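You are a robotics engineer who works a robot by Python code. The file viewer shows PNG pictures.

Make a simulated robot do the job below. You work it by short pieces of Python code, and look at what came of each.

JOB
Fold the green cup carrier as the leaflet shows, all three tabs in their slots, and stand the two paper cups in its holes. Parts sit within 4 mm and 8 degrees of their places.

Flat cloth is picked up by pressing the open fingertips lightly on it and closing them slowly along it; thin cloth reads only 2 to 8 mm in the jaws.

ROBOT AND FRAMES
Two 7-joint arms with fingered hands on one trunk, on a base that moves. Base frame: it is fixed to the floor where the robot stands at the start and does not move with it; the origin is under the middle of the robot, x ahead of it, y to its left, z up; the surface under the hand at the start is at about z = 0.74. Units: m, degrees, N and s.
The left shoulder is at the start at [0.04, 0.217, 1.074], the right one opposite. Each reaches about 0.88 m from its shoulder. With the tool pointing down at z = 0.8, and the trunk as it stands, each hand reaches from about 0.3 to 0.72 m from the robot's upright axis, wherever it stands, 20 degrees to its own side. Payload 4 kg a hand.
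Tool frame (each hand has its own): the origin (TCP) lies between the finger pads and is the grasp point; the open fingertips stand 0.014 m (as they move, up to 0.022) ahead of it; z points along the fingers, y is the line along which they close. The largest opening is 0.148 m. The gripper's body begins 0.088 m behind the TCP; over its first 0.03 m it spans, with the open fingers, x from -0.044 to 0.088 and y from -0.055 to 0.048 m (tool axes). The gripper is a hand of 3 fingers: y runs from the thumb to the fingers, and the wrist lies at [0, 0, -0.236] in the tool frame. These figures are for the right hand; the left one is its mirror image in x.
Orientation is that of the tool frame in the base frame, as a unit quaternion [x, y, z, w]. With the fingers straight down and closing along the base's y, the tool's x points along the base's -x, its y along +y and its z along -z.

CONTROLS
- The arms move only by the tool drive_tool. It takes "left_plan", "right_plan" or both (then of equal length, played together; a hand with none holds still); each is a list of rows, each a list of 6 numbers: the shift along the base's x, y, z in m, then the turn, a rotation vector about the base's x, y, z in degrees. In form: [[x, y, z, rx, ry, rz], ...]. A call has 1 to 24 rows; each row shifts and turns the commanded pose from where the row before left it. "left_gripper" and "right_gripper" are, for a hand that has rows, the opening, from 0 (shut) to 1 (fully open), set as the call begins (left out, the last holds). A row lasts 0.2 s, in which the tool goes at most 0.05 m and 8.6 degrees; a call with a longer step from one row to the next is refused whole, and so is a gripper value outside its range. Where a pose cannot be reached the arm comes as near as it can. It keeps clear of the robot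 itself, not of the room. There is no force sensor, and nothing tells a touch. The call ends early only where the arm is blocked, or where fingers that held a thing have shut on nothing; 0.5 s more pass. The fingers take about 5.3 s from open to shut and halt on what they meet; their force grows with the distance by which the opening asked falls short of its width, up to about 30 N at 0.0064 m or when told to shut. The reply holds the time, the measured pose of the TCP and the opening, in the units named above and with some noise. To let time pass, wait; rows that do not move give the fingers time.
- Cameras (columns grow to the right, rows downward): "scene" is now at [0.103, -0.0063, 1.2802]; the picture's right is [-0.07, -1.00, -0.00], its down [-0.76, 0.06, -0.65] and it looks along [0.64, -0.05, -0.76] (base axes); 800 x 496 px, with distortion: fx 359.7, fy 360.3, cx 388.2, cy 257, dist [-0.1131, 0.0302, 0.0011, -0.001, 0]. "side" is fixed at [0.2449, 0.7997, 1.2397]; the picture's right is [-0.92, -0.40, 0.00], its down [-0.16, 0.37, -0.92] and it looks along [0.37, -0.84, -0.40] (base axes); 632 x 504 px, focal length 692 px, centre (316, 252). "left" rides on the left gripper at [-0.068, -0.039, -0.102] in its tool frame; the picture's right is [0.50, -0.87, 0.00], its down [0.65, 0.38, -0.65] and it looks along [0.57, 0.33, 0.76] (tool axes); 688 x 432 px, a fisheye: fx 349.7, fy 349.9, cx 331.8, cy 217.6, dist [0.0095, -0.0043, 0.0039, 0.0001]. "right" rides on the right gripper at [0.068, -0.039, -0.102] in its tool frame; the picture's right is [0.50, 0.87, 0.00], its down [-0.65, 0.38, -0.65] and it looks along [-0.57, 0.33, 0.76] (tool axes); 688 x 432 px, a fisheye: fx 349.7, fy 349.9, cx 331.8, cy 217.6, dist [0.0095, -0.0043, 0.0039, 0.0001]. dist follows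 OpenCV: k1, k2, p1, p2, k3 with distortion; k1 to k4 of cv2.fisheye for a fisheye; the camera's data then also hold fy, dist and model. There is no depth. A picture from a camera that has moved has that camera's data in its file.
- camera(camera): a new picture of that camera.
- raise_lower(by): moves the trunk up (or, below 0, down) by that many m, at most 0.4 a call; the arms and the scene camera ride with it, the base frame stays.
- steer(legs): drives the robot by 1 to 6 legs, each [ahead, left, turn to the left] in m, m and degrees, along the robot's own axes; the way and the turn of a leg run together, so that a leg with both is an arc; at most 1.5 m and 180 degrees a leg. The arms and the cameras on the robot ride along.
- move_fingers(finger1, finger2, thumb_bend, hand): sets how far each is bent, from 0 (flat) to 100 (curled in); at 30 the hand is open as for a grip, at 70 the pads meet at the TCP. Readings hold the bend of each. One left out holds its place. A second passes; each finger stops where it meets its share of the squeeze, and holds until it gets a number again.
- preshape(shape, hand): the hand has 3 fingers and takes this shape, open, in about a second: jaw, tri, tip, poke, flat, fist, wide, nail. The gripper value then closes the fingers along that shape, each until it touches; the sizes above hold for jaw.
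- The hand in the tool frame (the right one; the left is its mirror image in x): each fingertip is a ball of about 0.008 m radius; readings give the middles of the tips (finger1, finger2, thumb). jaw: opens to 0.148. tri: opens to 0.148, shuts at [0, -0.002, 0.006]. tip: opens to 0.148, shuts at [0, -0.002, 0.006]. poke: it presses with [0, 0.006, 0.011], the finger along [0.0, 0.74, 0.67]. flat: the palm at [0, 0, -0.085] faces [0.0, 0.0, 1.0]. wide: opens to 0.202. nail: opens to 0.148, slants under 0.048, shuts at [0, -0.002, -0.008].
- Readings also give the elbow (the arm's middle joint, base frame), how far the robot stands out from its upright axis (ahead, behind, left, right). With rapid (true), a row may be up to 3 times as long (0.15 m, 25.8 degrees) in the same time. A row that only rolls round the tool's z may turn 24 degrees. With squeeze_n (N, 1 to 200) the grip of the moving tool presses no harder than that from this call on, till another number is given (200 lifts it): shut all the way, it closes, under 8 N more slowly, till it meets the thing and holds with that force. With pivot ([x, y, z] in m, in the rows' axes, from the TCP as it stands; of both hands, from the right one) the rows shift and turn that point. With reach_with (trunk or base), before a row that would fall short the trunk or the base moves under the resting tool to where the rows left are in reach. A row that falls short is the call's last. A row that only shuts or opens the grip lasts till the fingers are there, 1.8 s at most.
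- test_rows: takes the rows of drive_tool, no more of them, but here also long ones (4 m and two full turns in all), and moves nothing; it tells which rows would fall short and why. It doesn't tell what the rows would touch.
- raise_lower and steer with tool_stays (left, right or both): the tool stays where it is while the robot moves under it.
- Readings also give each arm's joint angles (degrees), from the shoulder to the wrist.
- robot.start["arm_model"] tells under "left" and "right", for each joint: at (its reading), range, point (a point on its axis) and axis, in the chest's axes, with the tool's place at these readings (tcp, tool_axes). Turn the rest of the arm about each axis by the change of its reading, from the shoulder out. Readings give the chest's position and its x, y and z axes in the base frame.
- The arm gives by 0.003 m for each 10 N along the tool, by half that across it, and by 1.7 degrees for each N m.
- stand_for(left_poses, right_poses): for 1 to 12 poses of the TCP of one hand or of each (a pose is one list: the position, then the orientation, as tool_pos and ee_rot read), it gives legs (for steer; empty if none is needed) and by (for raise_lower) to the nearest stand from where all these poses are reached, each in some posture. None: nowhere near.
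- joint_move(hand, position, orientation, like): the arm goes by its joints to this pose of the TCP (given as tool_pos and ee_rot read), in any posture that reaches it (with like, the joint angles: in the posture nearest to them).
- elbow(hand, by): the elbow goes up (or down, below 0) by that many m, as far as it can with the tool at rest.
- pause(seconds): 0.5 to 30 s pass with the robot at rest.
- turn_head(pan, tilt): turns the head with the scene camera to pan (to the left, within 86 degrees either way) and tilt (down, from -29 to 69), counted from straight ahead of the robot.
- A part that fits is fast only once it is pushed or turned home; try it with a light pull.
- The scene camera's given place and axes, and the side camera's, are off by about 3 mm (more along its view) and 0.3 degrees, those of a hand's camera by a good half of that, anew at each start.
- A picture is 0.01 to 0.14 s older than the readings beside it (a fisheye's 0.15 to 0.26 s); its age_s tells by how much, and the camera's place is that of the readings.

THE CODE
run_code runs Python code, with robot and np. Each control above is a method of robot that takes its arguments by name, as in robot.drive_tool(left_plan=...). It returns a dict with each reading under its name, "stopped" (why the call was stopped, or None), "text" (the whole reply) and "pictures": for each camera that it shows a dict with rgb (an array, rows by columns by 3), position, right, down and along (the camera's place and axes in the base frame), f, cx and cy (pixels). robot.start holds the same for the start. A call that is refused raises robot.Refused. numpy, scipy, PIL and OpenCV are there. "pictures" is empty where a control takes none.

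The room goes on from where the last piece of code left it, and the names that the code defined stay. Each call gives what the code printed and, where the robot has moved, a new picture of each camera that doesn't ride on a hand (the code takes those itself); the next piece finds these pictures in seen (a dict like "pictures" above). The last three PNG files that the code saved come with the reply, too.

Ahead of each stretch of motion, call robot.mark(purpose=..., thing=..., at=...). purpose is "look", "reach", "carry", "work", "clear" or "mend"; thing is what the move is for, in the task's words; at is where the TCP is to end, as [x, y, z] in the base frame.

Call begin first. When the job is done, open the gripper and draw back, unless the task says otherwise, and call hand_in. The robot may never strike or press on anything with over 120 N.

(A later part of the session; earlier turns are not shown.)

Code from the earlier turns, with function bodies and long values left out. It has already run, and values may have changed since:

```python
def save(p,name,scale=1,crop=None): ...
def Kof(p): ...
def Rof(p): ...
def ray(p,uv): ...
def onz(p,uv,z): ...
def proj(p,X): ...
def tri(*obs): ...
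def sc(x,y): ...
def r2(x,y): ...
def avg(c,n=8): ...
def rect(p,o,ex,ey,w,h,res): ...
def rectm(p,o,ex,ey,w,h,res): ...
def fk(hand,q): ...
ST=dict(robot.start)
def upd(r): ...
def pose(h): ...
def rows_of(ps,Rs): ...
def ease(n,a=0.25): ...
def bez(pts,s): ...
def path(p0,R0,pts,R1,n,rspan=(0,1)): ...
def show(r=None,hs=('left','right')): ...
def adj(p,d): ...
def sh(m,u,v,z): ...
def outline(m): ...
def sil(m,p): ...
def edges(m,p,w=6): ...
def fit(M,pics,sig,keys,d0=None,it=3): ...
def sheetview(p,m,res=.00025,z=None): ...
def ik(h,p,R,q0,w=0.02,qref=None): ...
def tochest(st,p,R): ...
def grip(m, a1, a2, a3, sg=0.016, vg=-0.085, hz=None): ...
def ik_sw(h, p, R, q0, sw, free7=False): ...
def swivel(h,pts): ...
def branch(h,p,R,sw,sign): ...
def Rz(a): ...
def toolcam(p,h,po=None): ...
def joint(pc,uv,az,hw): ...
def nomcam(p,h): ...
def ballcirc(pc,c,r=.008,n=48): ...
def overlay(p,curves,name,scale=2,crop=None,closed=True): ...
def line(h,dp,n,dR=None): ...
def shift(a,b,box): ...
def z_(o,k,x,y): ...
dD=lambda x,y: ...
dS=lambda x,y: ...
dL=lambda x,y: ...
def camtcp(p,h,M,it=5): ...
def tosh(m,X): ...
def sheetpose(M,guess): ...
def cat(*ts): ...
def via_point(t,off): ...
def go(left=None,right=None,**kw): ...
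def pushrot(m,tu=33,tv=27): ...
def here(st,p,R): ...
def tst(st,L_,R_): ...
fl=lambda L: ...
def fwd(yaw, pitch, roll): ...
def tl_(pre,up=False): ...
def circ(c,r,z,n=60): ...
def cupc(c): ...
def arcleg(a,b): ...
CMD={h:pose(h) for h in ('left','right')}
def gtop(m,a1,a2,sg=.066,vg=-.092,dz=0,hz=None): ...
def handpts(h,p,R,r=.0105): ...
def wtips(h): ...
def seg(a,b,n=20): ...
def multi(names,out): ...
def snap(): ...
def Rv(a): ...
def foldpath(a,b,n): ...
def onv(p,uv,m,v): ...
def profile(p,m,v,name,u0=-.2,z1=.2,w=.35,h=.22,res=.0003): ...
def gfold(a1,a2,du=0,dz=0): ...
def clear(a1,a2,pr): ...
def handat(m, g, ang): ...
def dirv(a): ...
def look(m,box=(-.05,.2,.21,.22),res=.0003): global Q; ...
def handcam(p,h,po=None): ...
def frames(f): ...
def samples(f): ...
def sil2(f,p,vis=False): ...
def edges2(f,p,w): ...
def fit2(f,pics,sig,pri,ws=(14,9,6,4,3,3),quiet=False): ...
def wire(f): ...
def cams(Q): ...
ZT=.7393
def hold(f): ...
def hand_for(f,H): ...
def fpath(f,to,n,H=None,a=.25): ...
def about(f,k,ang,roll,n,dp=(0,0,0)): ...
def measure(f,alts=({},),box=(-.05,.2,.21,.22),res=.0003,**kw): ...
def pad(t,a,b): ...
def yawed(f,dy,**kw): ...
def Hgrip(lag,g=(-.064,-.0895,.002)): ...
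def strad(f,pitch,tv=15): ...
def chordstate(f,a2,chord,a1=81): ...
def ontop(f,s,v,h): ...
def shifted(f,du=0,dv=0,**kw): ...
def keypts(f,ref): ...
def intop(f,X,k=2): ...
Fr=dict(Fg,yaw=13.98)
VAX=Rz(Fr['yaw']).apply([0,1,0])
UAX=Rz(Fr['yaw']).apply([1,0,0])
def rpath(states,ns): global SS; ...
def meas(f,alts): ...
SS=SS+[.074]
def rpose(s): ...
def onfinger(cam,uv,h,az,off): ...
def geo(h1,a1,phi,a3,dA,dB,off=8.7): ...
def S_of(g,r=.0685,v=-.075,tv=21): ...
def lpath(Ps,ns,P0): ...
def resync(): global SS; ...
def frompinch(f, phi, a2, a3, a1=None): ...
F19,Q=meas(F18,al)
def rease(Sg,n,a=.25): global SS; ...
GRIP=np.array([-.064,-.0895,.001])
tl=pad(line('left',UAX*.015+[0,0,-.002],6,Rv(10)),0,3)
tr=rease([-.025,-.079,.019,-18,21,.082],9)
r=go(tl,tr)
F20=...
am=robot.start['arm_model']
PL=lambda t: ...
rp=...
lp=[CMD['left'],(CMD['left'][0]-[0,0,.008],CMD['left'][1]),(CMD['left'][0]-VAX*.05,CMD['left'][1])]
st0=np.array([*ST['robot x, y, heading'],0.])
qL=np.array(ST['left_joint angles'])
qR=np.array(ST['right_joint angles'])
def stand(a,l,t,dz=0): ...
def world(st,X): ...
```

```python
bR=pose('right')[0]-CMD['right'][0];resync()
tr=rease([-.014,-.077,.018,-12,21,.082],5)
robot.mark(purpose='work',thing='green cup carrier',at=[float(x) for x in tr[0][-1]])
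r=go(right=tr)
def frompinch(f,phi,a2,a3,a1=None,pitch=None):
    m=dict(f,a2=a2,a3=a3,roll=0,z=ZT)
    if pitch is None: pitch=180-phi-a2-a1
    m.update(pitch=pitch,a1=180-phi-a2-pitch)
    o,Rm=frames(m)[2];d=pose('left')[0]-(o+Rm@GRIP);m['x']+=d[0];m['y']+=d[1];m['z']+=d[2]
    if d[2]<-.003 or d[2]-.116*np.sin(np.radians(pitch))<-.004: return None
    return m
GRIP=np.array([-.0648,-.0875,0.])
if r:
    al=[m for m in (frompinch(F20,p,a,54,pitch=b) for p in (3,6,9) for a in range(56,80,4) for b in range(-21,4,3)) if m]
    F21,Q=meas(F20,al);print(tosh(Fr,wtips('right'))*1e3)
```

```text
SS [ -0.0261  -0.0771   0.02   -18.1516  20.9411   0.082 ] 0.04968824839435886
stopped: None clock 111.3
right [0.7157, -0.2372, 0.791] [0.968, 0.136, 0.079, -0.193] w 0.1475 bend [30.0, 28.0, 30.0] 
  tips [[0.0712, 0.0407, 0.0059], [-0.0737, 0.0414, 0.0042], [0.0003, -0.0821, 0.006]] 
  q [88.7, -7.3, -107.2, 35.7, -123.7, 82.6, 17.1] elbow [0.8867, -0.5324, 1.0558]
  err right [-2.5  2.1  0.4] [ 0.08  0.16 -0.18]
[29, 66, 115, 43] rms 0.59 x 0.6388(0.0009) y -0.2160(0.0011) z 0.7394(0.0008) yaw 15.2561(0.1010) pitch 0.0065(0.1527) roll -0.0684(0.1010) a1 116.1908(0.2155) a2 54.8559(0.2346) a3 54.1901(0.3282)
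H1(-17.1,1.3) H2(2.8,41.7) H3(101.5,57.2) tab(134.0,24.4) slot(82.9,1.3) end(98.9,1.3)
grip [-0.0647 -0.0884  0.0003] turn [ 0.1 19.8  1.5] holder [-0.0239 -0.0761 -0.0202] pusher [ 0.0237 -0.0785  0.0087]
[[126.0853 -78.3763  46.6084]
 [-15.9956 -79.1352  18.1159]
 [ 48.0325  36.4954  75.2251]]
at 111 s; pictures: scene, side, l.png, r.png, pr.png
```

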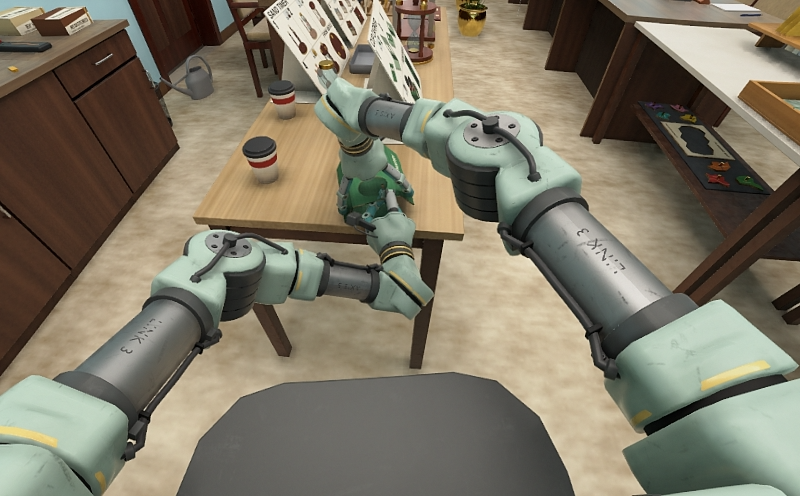

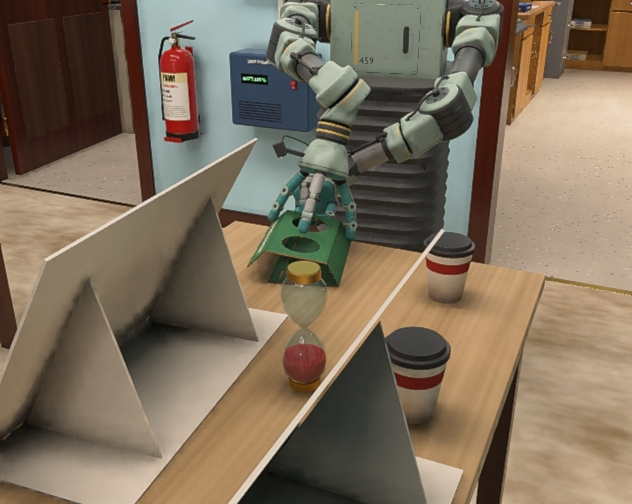

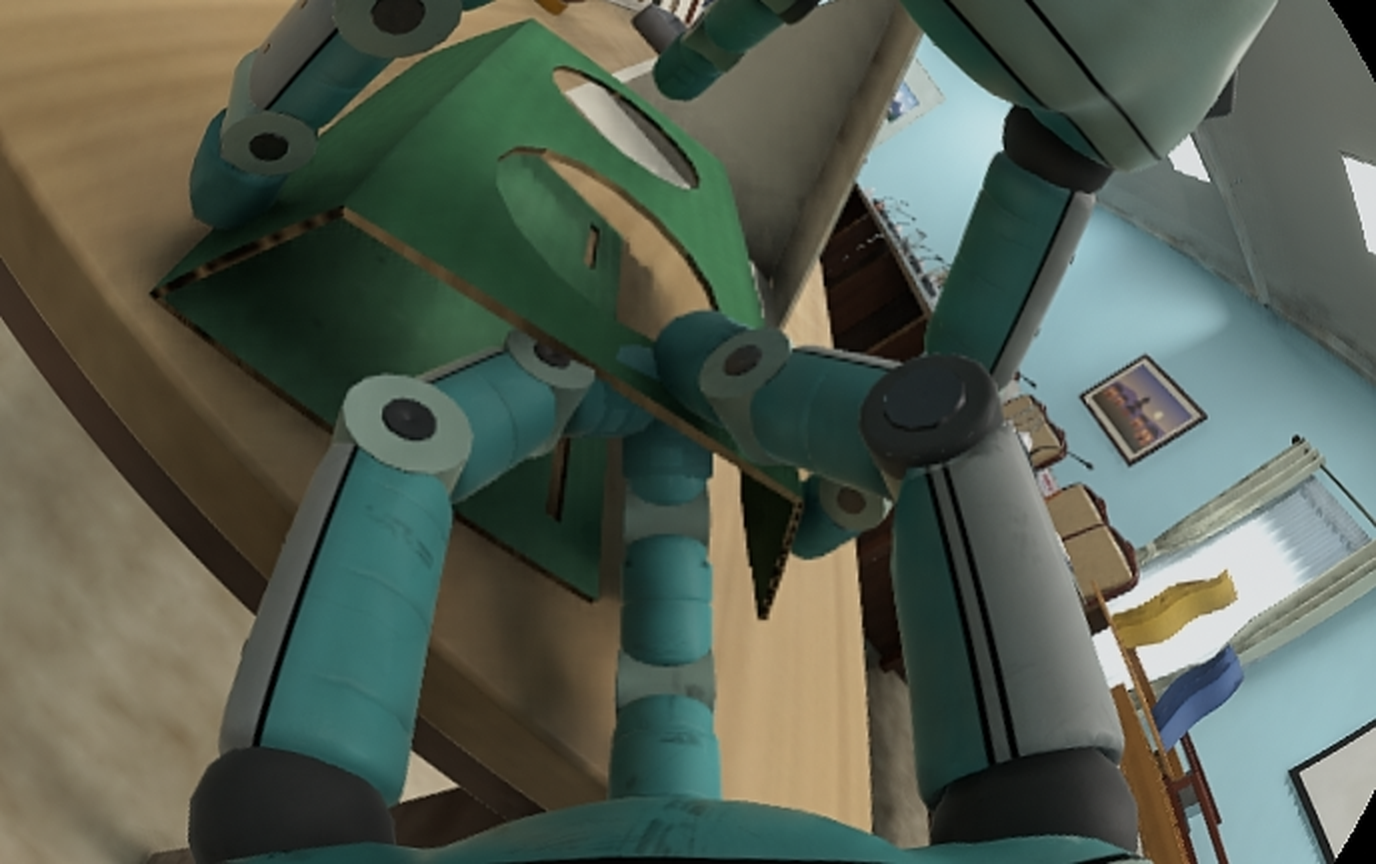

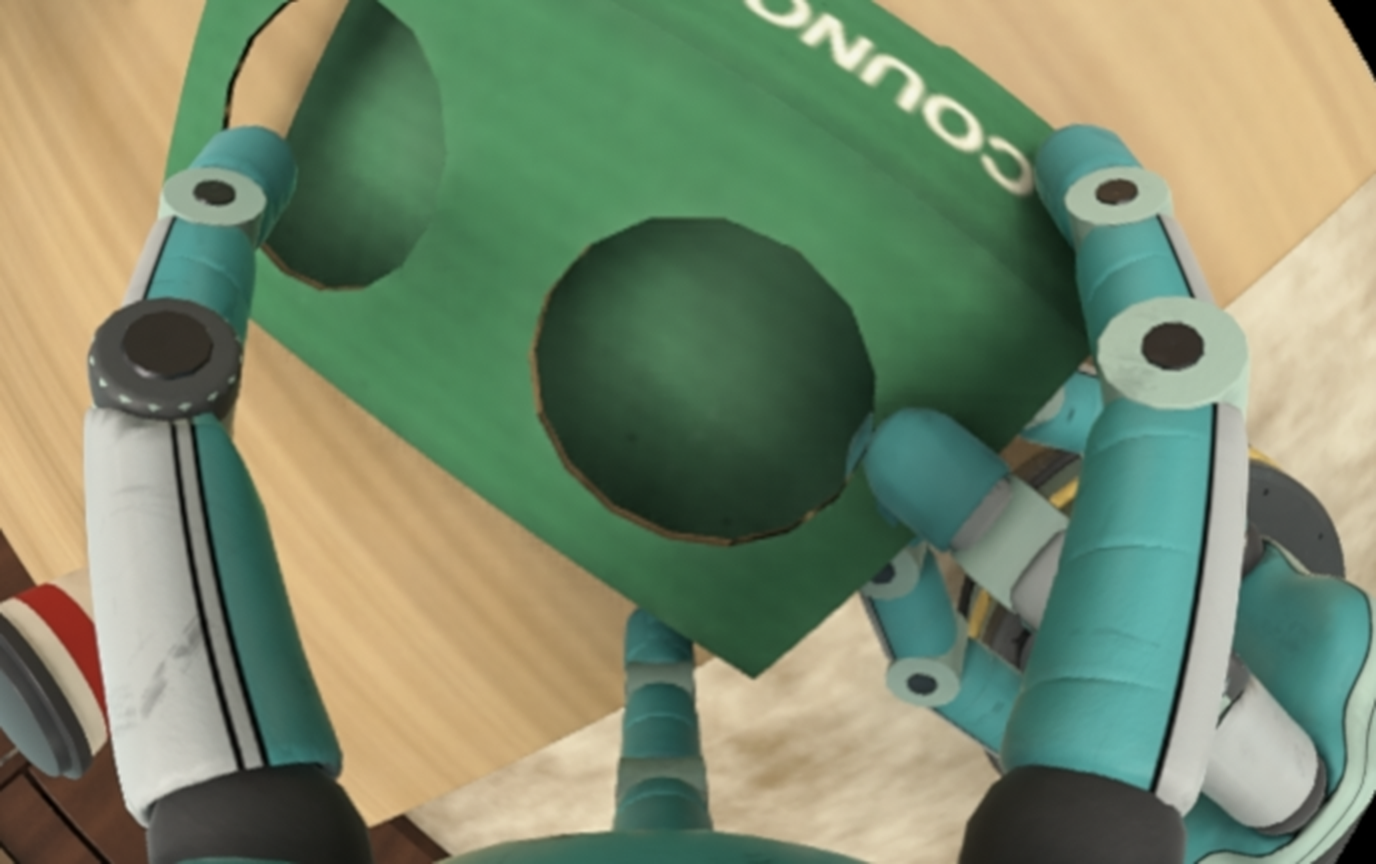

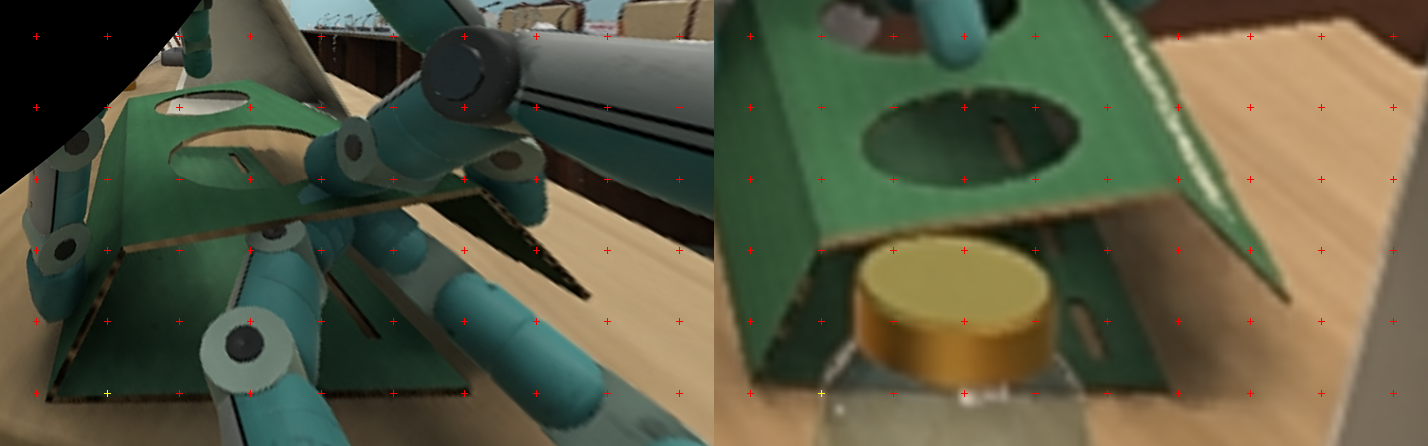

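```python
tr=rease([-.003,-.076,.0195,-6,21,.082],5)
r=go(right=tr)
if r:
    al=[m for m in (frompinch(F21,p,a,54,pitch=b) for p in (1,4,7) for a in range(60,92,4) for b in range(-21,4,3)) if m]
    F22,Q=meas(F21,al);print(tosh(Fr,wtips('right'))*1e3)
```

```text
stopped: None clock 112.9
right [0.7273, -0.2344, 0.7865] [0.974, 0.125, 0.026, -0.185] w 0.1479 bend [30.0, 29.0, 30.0] 
  tips [[0.0712, 0.0407, 0.0059], [-0.0718, 0.0412, 0.0046], [0.0003, -0.0821, 0.006]] 
  q [88.2, -1.4, -103.7, 41.7, -121.9, 78.9, 19.4] elbow [0.9189, -0.5208, 1.056]
  err right [-4.5  0.5  1.5] [-0.25  0.39 -0.39]
[14, 55, 95, 50] rms 0.66 x 0.6527(0.0009) y -0.2126(0.0012) z 0.7400(0.0008) yaw 14.9190(0.1229) pitch 0.1549(0.1588) roll -0.0586(0.1040) a1 99.7719(0.3683) a2 73.8246(0.3400) a3 53.9455(0.3053)
H1(-2.8,1.9) H2(4.9,46.2) H3(104.3,57.1) tab(135.4,22.9) slot(97.2,1.6) end(113.2,1.6)
grip [-0.0639 -0.088   0.0001] turn [ 0.1 17.2  1.4] holder [-0.0144 -0.0756 -0.0235] pusher [ 0.0381 -0.078   0.0077]
[[136.8864 -78.7722  34.2024]
 [ -5.5432 -78.7623  21.367 ]
 [ 62.8511  36.5168  70.725 ]]
at 113 s; pictures: scene, side, l.png, r.png, pr.png
```

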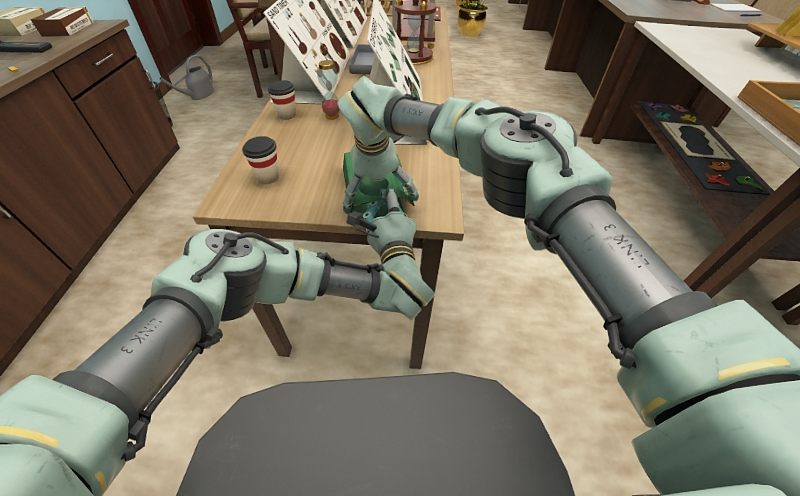

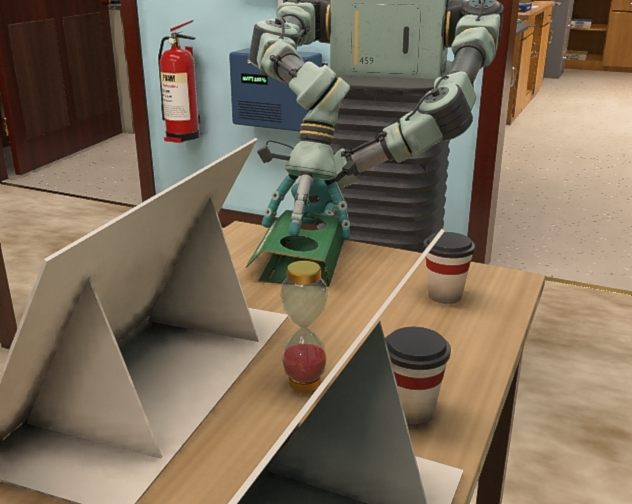

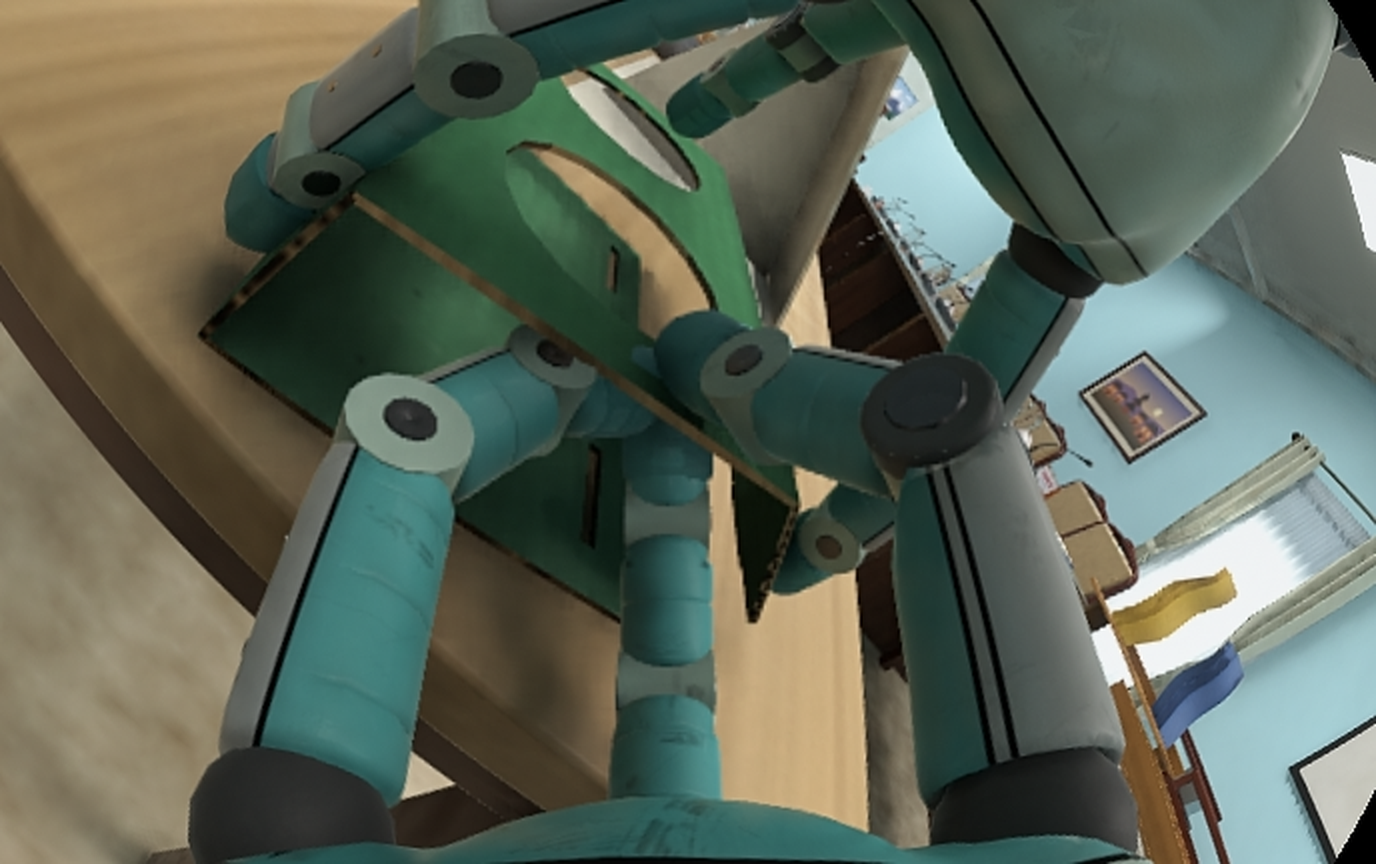

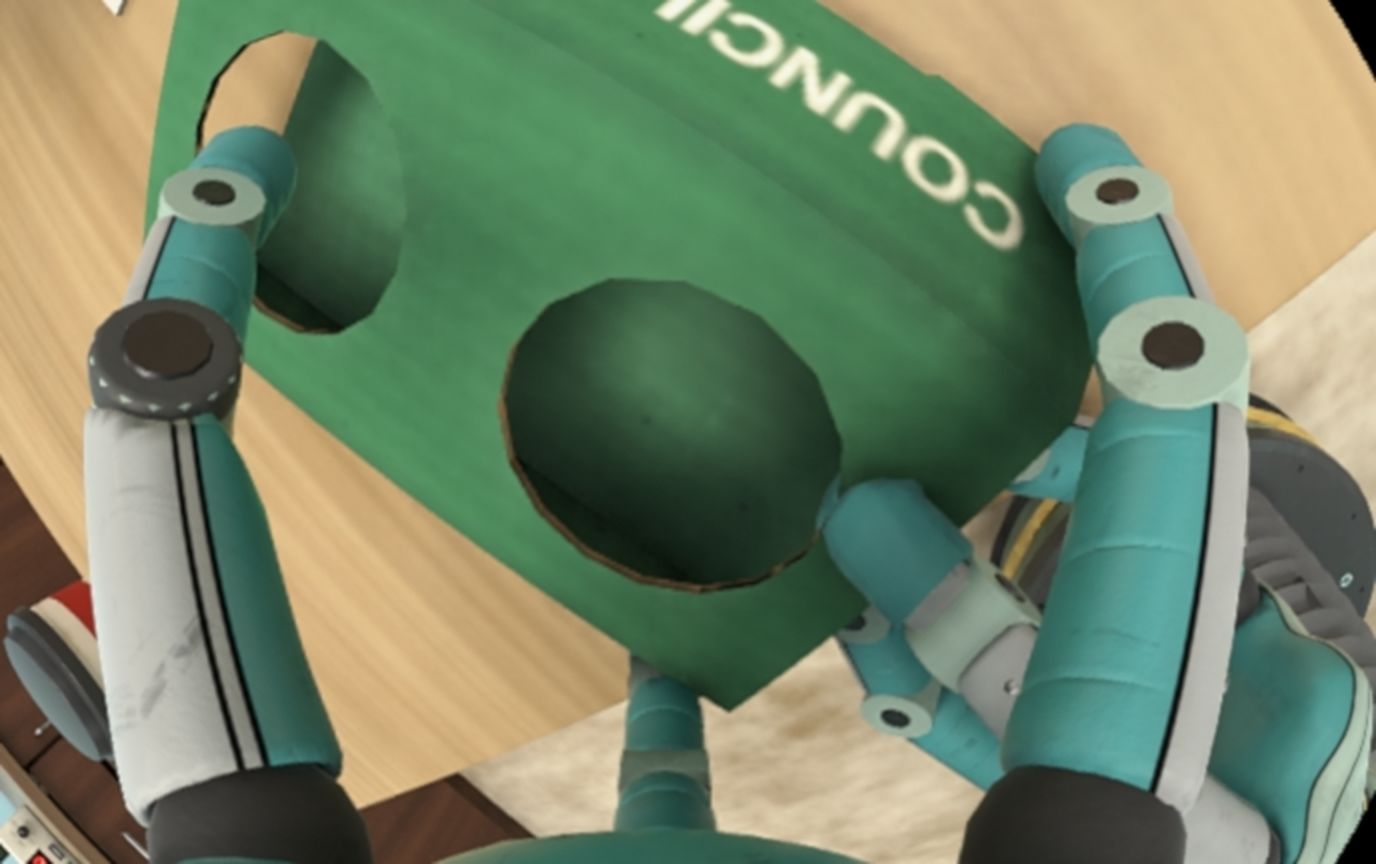

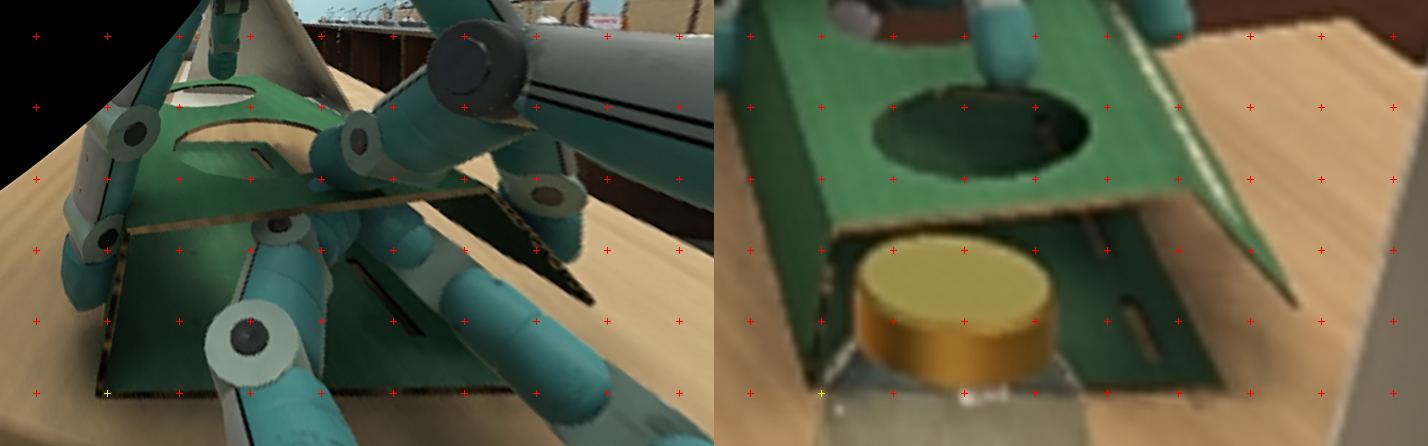

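```python
tr=rpath([[-.0035,-.076,.0195,-3.2,21,.076],[-.004,-.076,.0195,-2,21,.072]],[2,2])
robot.mark(purpose='work',thing='green cup carrier',at=[float(x) for x in tr[0][-1]])
r=go(right=tr,right_gripper=2*(SS[5]-.008)/.148)
if r:
    al=[m for m in (frompinch(F22,p,a,c,pitch=b) for p in (1,4,7) for a in range(68,92,4) for b in (-4,0,2) for c in (62,68,74,80,86)) if m]
    F23,Q=meas(F22,al);print(tosh(Fr,wtips('right'))*1e3)
```

```text
stopped: None clock 114.4
right [0.7218, -0.2423, 0.7796] [0.976, 0.122, -0.008, -0.182] w 0.1432 bend [34.0, 32.0, 33.0] 
  tips [[0.0647, 0.037, 0.0091], [-0.068, 0.0369, 0.0066], [0.0004, -0.0679, 0.0071]] 
  q [87.2, 1.3, -101.7, 46.1, -121.4, 76.4, 22.3] elbow [0.9375, -0.5192, 1.0519]
  err right [-3.6 -1.   1.5] [-0.16  0.32 -0.04]
[14, 56, 64, 56] rms 0.76 x 0.6622(0.0009) y -0.2092(0.0012) z 0.7392(0.0008) yaw 14.3490(0.1313) pitch -0.2040(0.1758) roll -0.6427(0.1077) a1 84.3765(0.2653) a2 90.5907(0.2288) a3 84.9062(0.6602)
H1(7.3,1.1) H2(2.7,45.9) H3(102.3,55.0) tab(110.6,9.6) slot(107.3,1.5) end(123.3,1.5)
grip [-0.064  -0.0884  0.0006] turn [-0.5 16.2  0.6] holder [-0.0161 -0.0787 -0.0264] pusher [ 0.0384 -0.0789  0.0129]
[[122.355  -80.0426  20.4568]
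 [-10.3587 -80.7623  19.0085]
 [ 57.0085  17.2646  57.9217]]
at 115 s; pictures: scene, side, l.png, r.png, pr.png
```

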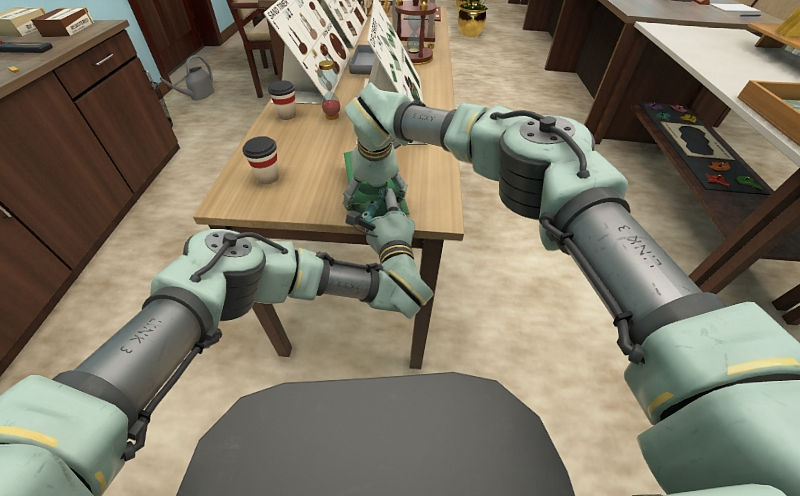

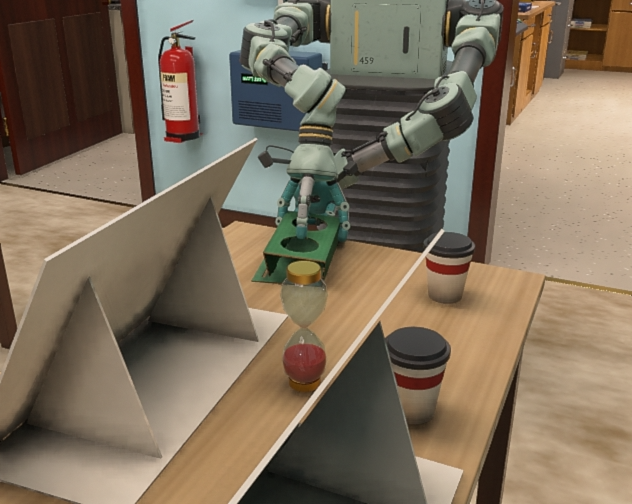

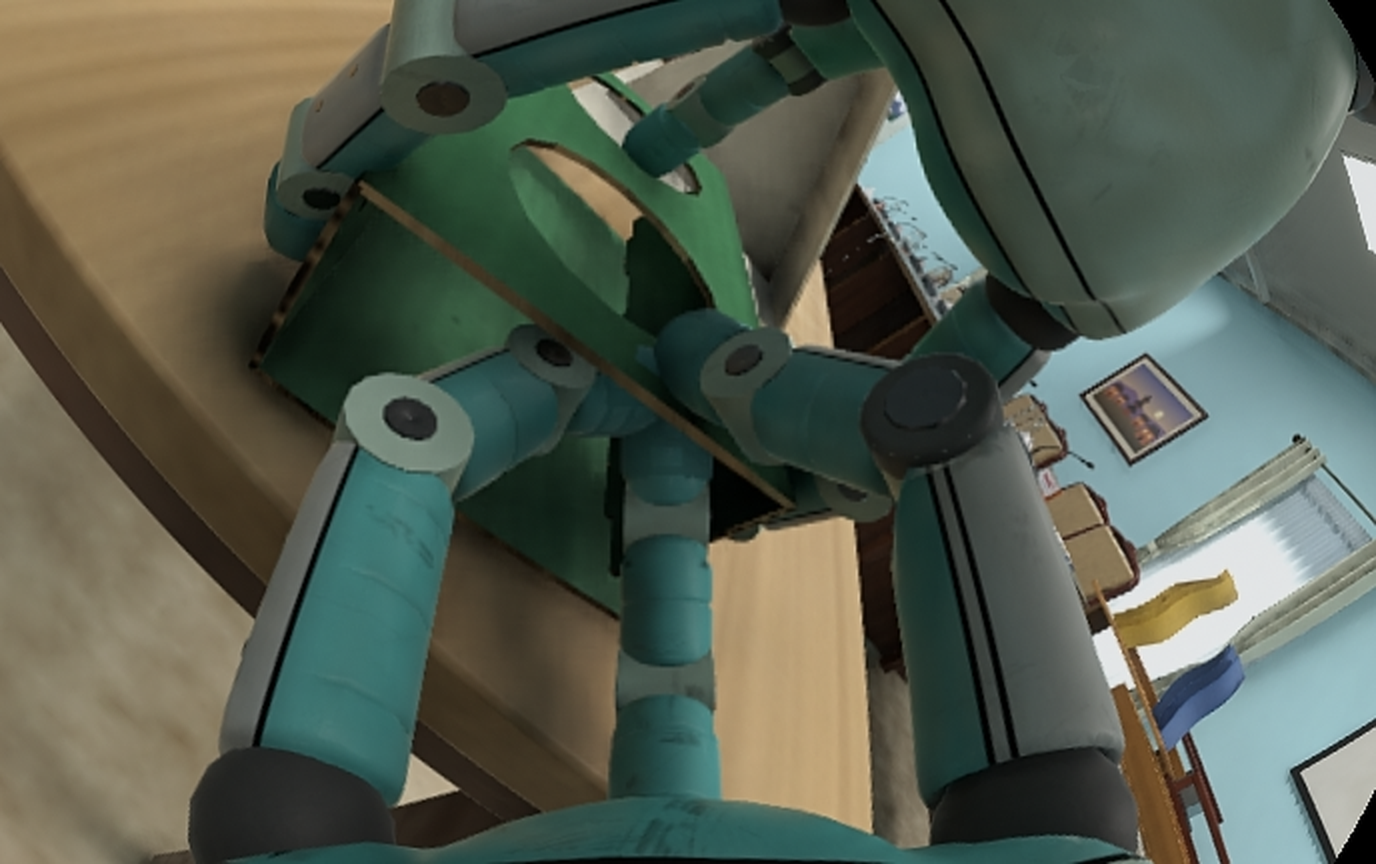

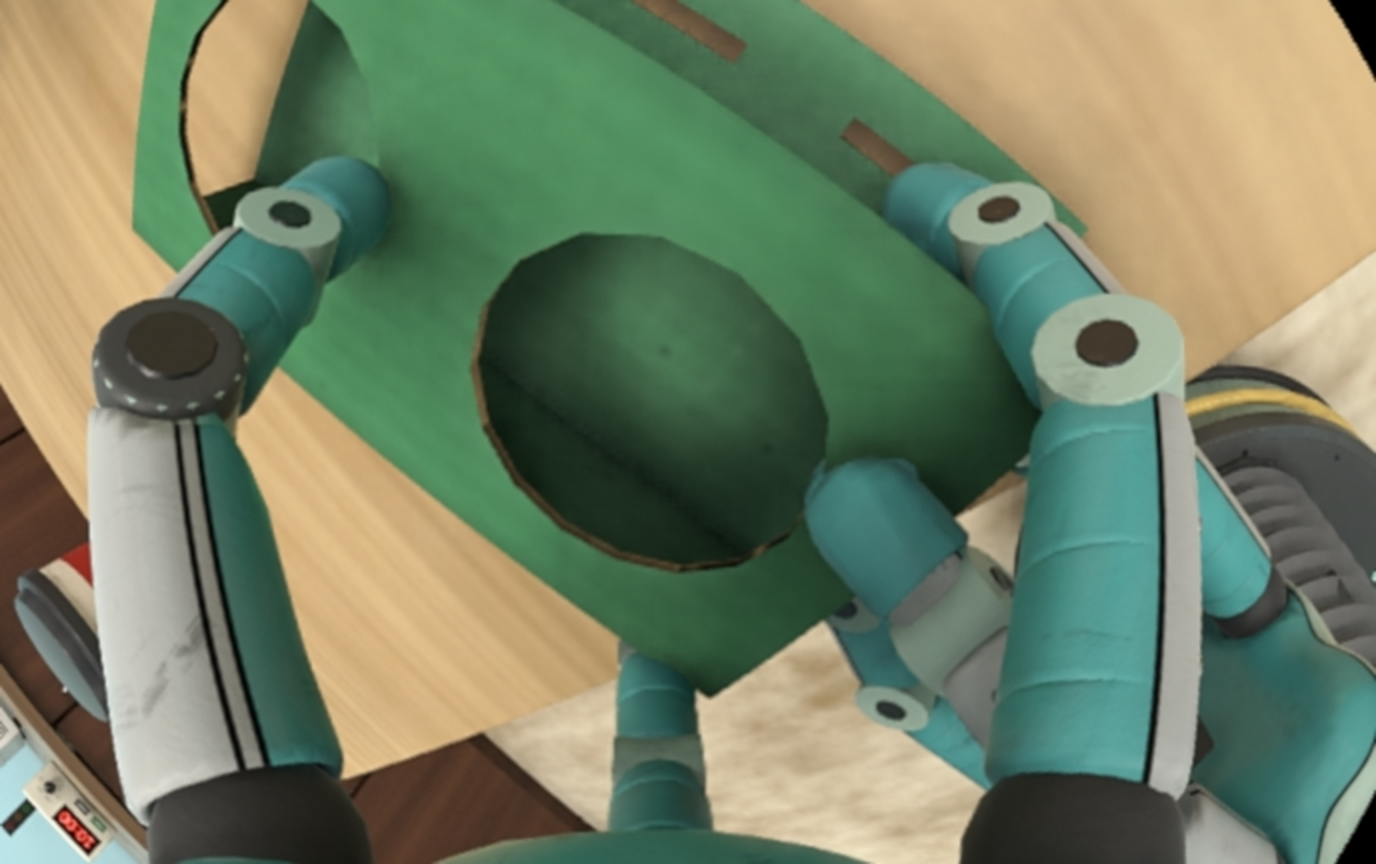

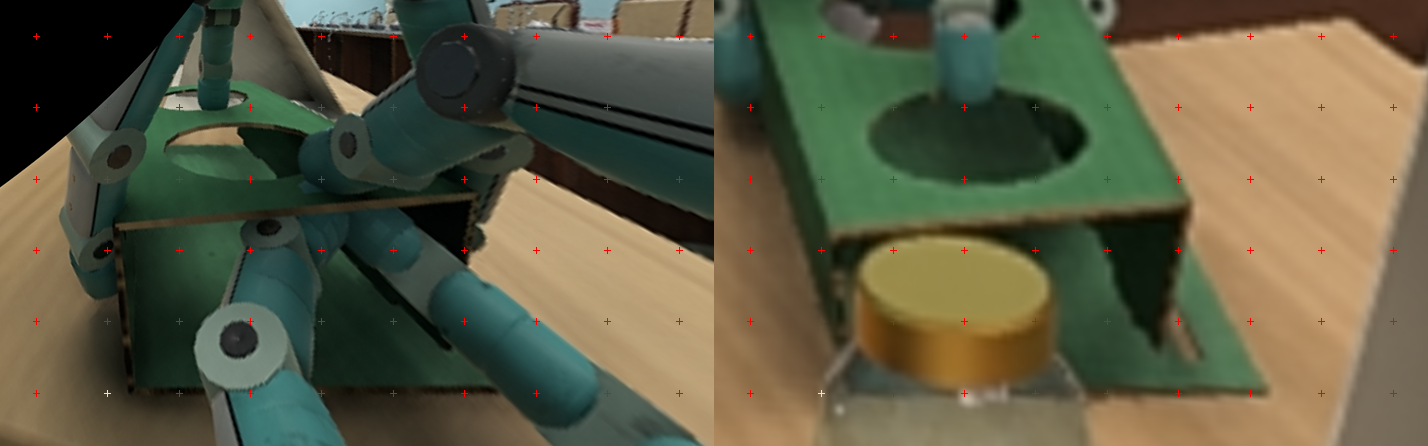

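```python
r=robot.camera(camera='right');print([k for k in r]);upd(r);show()
F23,Q=meas(dict(F23,a3=104),[dict(a3=a) for a in (100,102,104,106,108)])
C=Q['C']
print(tosh(Fr,wtips('right'))*1e3)
overlay(C[3],[proj(C[3],c) for c in wire(F23)]+[ballcirc(C[3],c) for c in wtips('right')],'r.png',2,closed=False)
overlay(C[2],[proj(C[2],c) for c in wire(F23)]+[ballcirc(C[2],c) for c in wtips('right')],'l.png',2,closed=False)
overlay(C[1],[proj(C[1],c) for c in wire(F23)]+[ballcirc(C[1],c) for c in wtips('right')],'d.png',8,(230,170,380,300),closed=False)
```

```text
['stopped', 'text', 'taken', 'pictures']
left [0.7414, -0.2795, 0.7914] [0.708, 0.017, -0.151, -0.69] w 0.0033 bend [72.0, 71.0, 69.0] 
  tips [[-0.0022, 0.0059, 0.0035], [0.0075, 0.0035, 0.0036], [0.0005, -0.0063, 0.0048]] 
  q [69.1, -1.7, -115.0, 73.4, 18.7, -108.0, -38.3] elbow [0.5703, -0.6049, 0.9306]
right [0.7218, -0.2423, 0.7796] [0.976, 0.122, -0.008, -0.182] w 0.1432 bend [34.0, 32.0, 33.0] 
  tips [[0.0647, 0.037, 0.0091], [-0.068, 0.0369, 0.0066], [0.0004, -0.0679, 0.0071]] 
  q [87.2, 1.3, -101.7, 46.1, -121.4, 76.4, 22.3] elbow [0.9375, -0.5192, 1.0519]
[17, 53, 69, 60] rms 0.78 x 0.6623(0.0009) y -0.2093(0.0011) z 0.7395(0.0008) yaw 14.3293(0.1313) pitch -0.2441(0.1710) roll -0.6885(0.1075) a1 84.0665(0.2658) a2 90.8441(0.2310) a3 104.2330(0.6579)
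H1(7.4,1.4) H2(2.5,46.1) H3(102.1,55.4) tab(94.9,9.7) slot(107.4,1.8) end(123.4,1.8)
grip [-0.0642 -0.0882  0.001 ] turn [-0.6 16.3  0.6] holder [-0.0159 -0.0786 -0.0267] pusher [ 0.0324 -0.0787  0.0251]
[[122.355  -80.0426  20.4568]
 [-10.3587 -80.7623  19.0085]
 [ 57.0085  17.2646  57.9217]]
at 115 s; pictures: r.png, l.png, d.png
```

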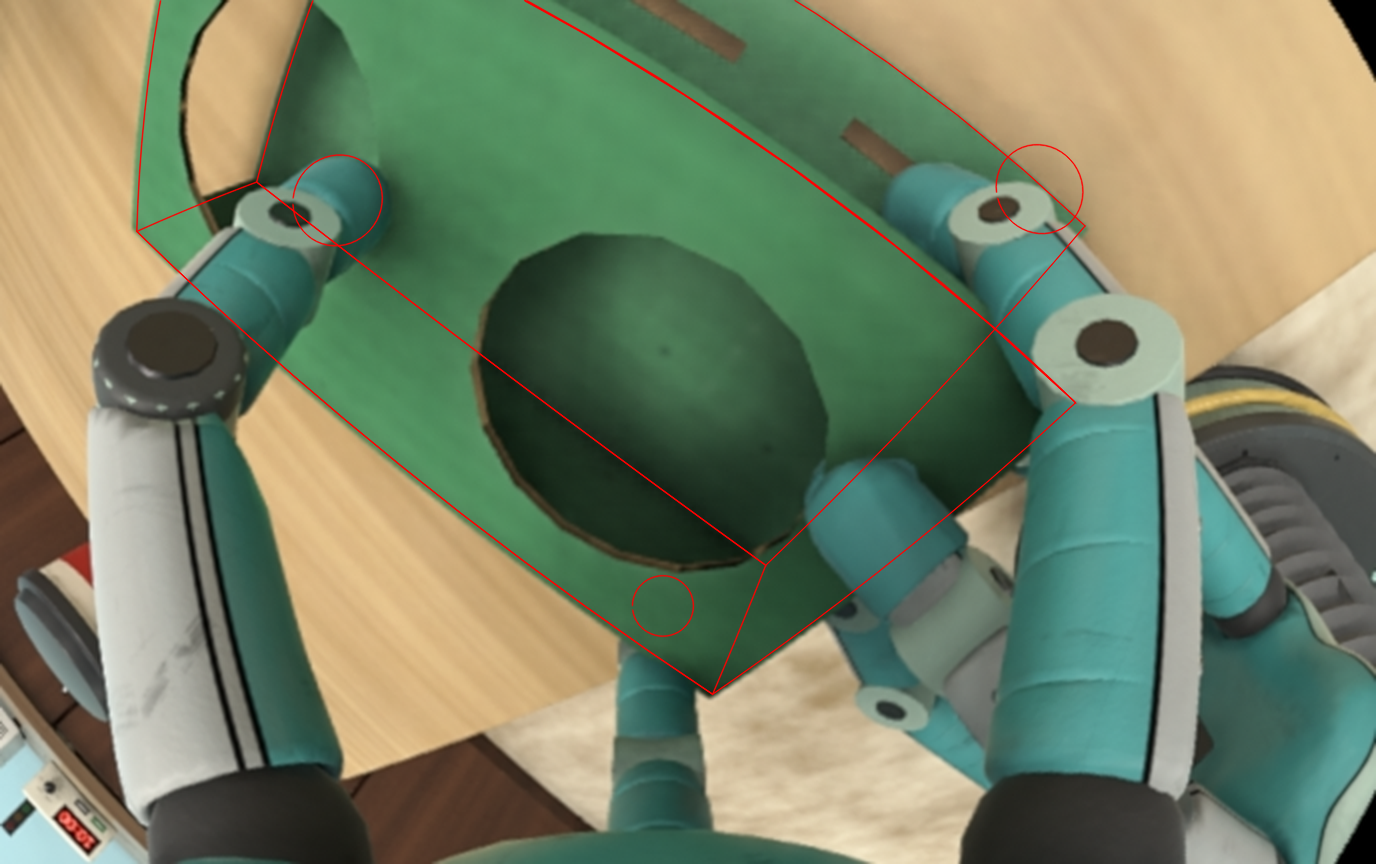

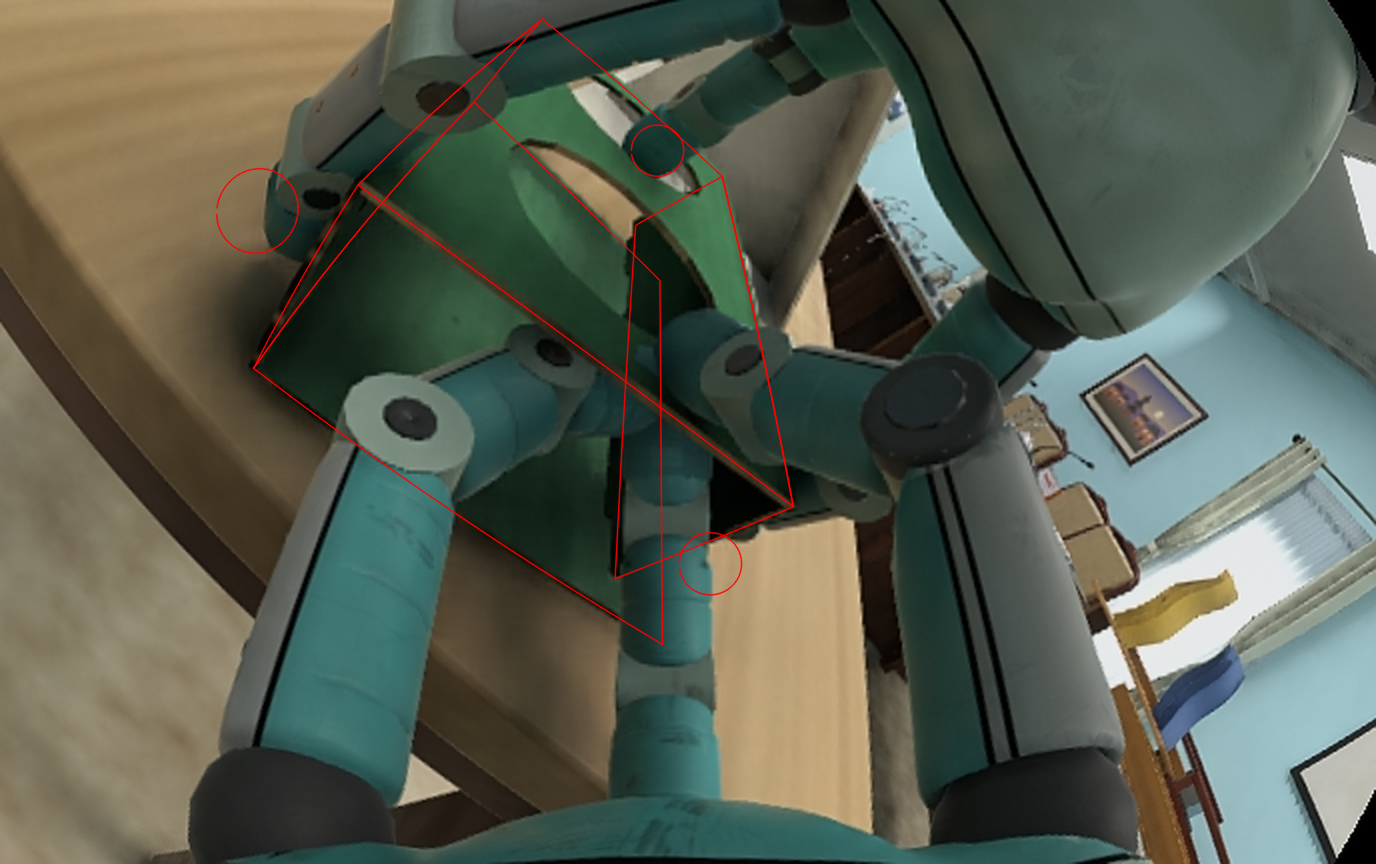

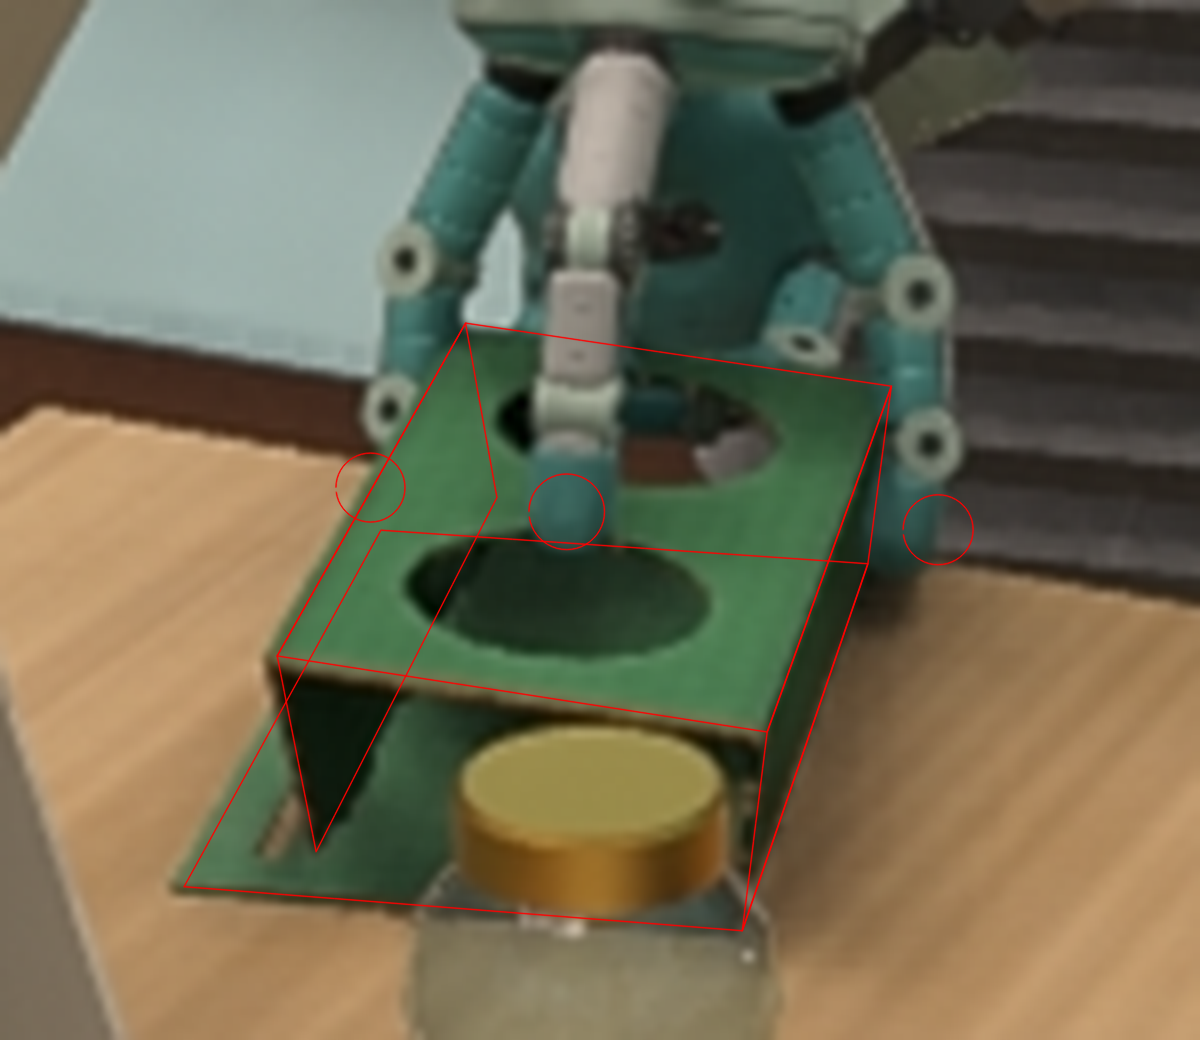

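```python
robot.mark(purpose='work',thing='green cup carrier',at=[float(x) for x in pose('right')[0]])
r=robot.move_fingers(finger1=41,finger2=36,thumb_bend=30,hand='right');show(r)
al=[m for m in (frompinch(F23,p,a,c,pitch=b) for p in (3,5,7) for a in range(74,94,3) for b in (0,) for c in range(80,106,3)) if m]
F24,Q=meas(F23,al);print(tosh(Fr,wtips('right'))*1e3)
```

```text
stopped: None clock 116.4
left [0.741, -0.2797, 0.7893] [0.71, 0.016, -0.149, -0.688] w 0.0033 bend [72.0, 71.0, 69.0] 
  tips [[-0.0022, 0.0069, 0.0032], [0.0069, 0.0039, 0.0039], [0.0005, -0.0063, 0.0048]] 
  q [69.1, -1.7, -115.0, 73.4, 18.7, -107.8, -38.3] elbow [0.5703, -0.6049, 0.9306]
right [0.7227, -0.2412, 0.7793] [0.976, 0.12, -0.006, -0.183] w 0.1067 bend [43.0, 35.0, 32.0] 
  tips [[0.0497, 0.0255, 0.0123], [-0.0662, 0.0314, 0.0083], [0.0001, -0.0861, 0.0038]] 
  q [87.3, 1.4, -101.7, 46.3, -121.6, 76.5, 22.6] elbow [0.9372, -0.5184, 1.0506]
[11, 54, 92, 55] rms 0.87 x 0.6557(0.0009) y -0.2098(0.0012) z 0.7392(0.0008) yaw 13.6115(0.1330) pitch -0.0027(0.1747) roll 0.0655(0.1071) a1 93.4756(0.2510) a2 82.6528(0.2111) a3 97.5200(0.2039)
H1(0.8,1.1) H2(3.5,46.1) H3(103.3,52.8) tab(100.3,6.7) slot(100.8,1.1) end(116.8,1.1)
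grip [-0.0639 -0.088   0.0003] turn [ 0.6 14.8  0.1] holder [-0.0123 -0.0727 -0.0263] pusher [ 0.0313 -0.0656  0.0076]
[[108.4498 -67.5015  20.9831]
 [ -7.4773 -73.8297  18.869 ]
 [ 57.8679  33.8941  67.3227]]
at 116 s; pictures: scene, side, l.png, r.png, pr.png
```

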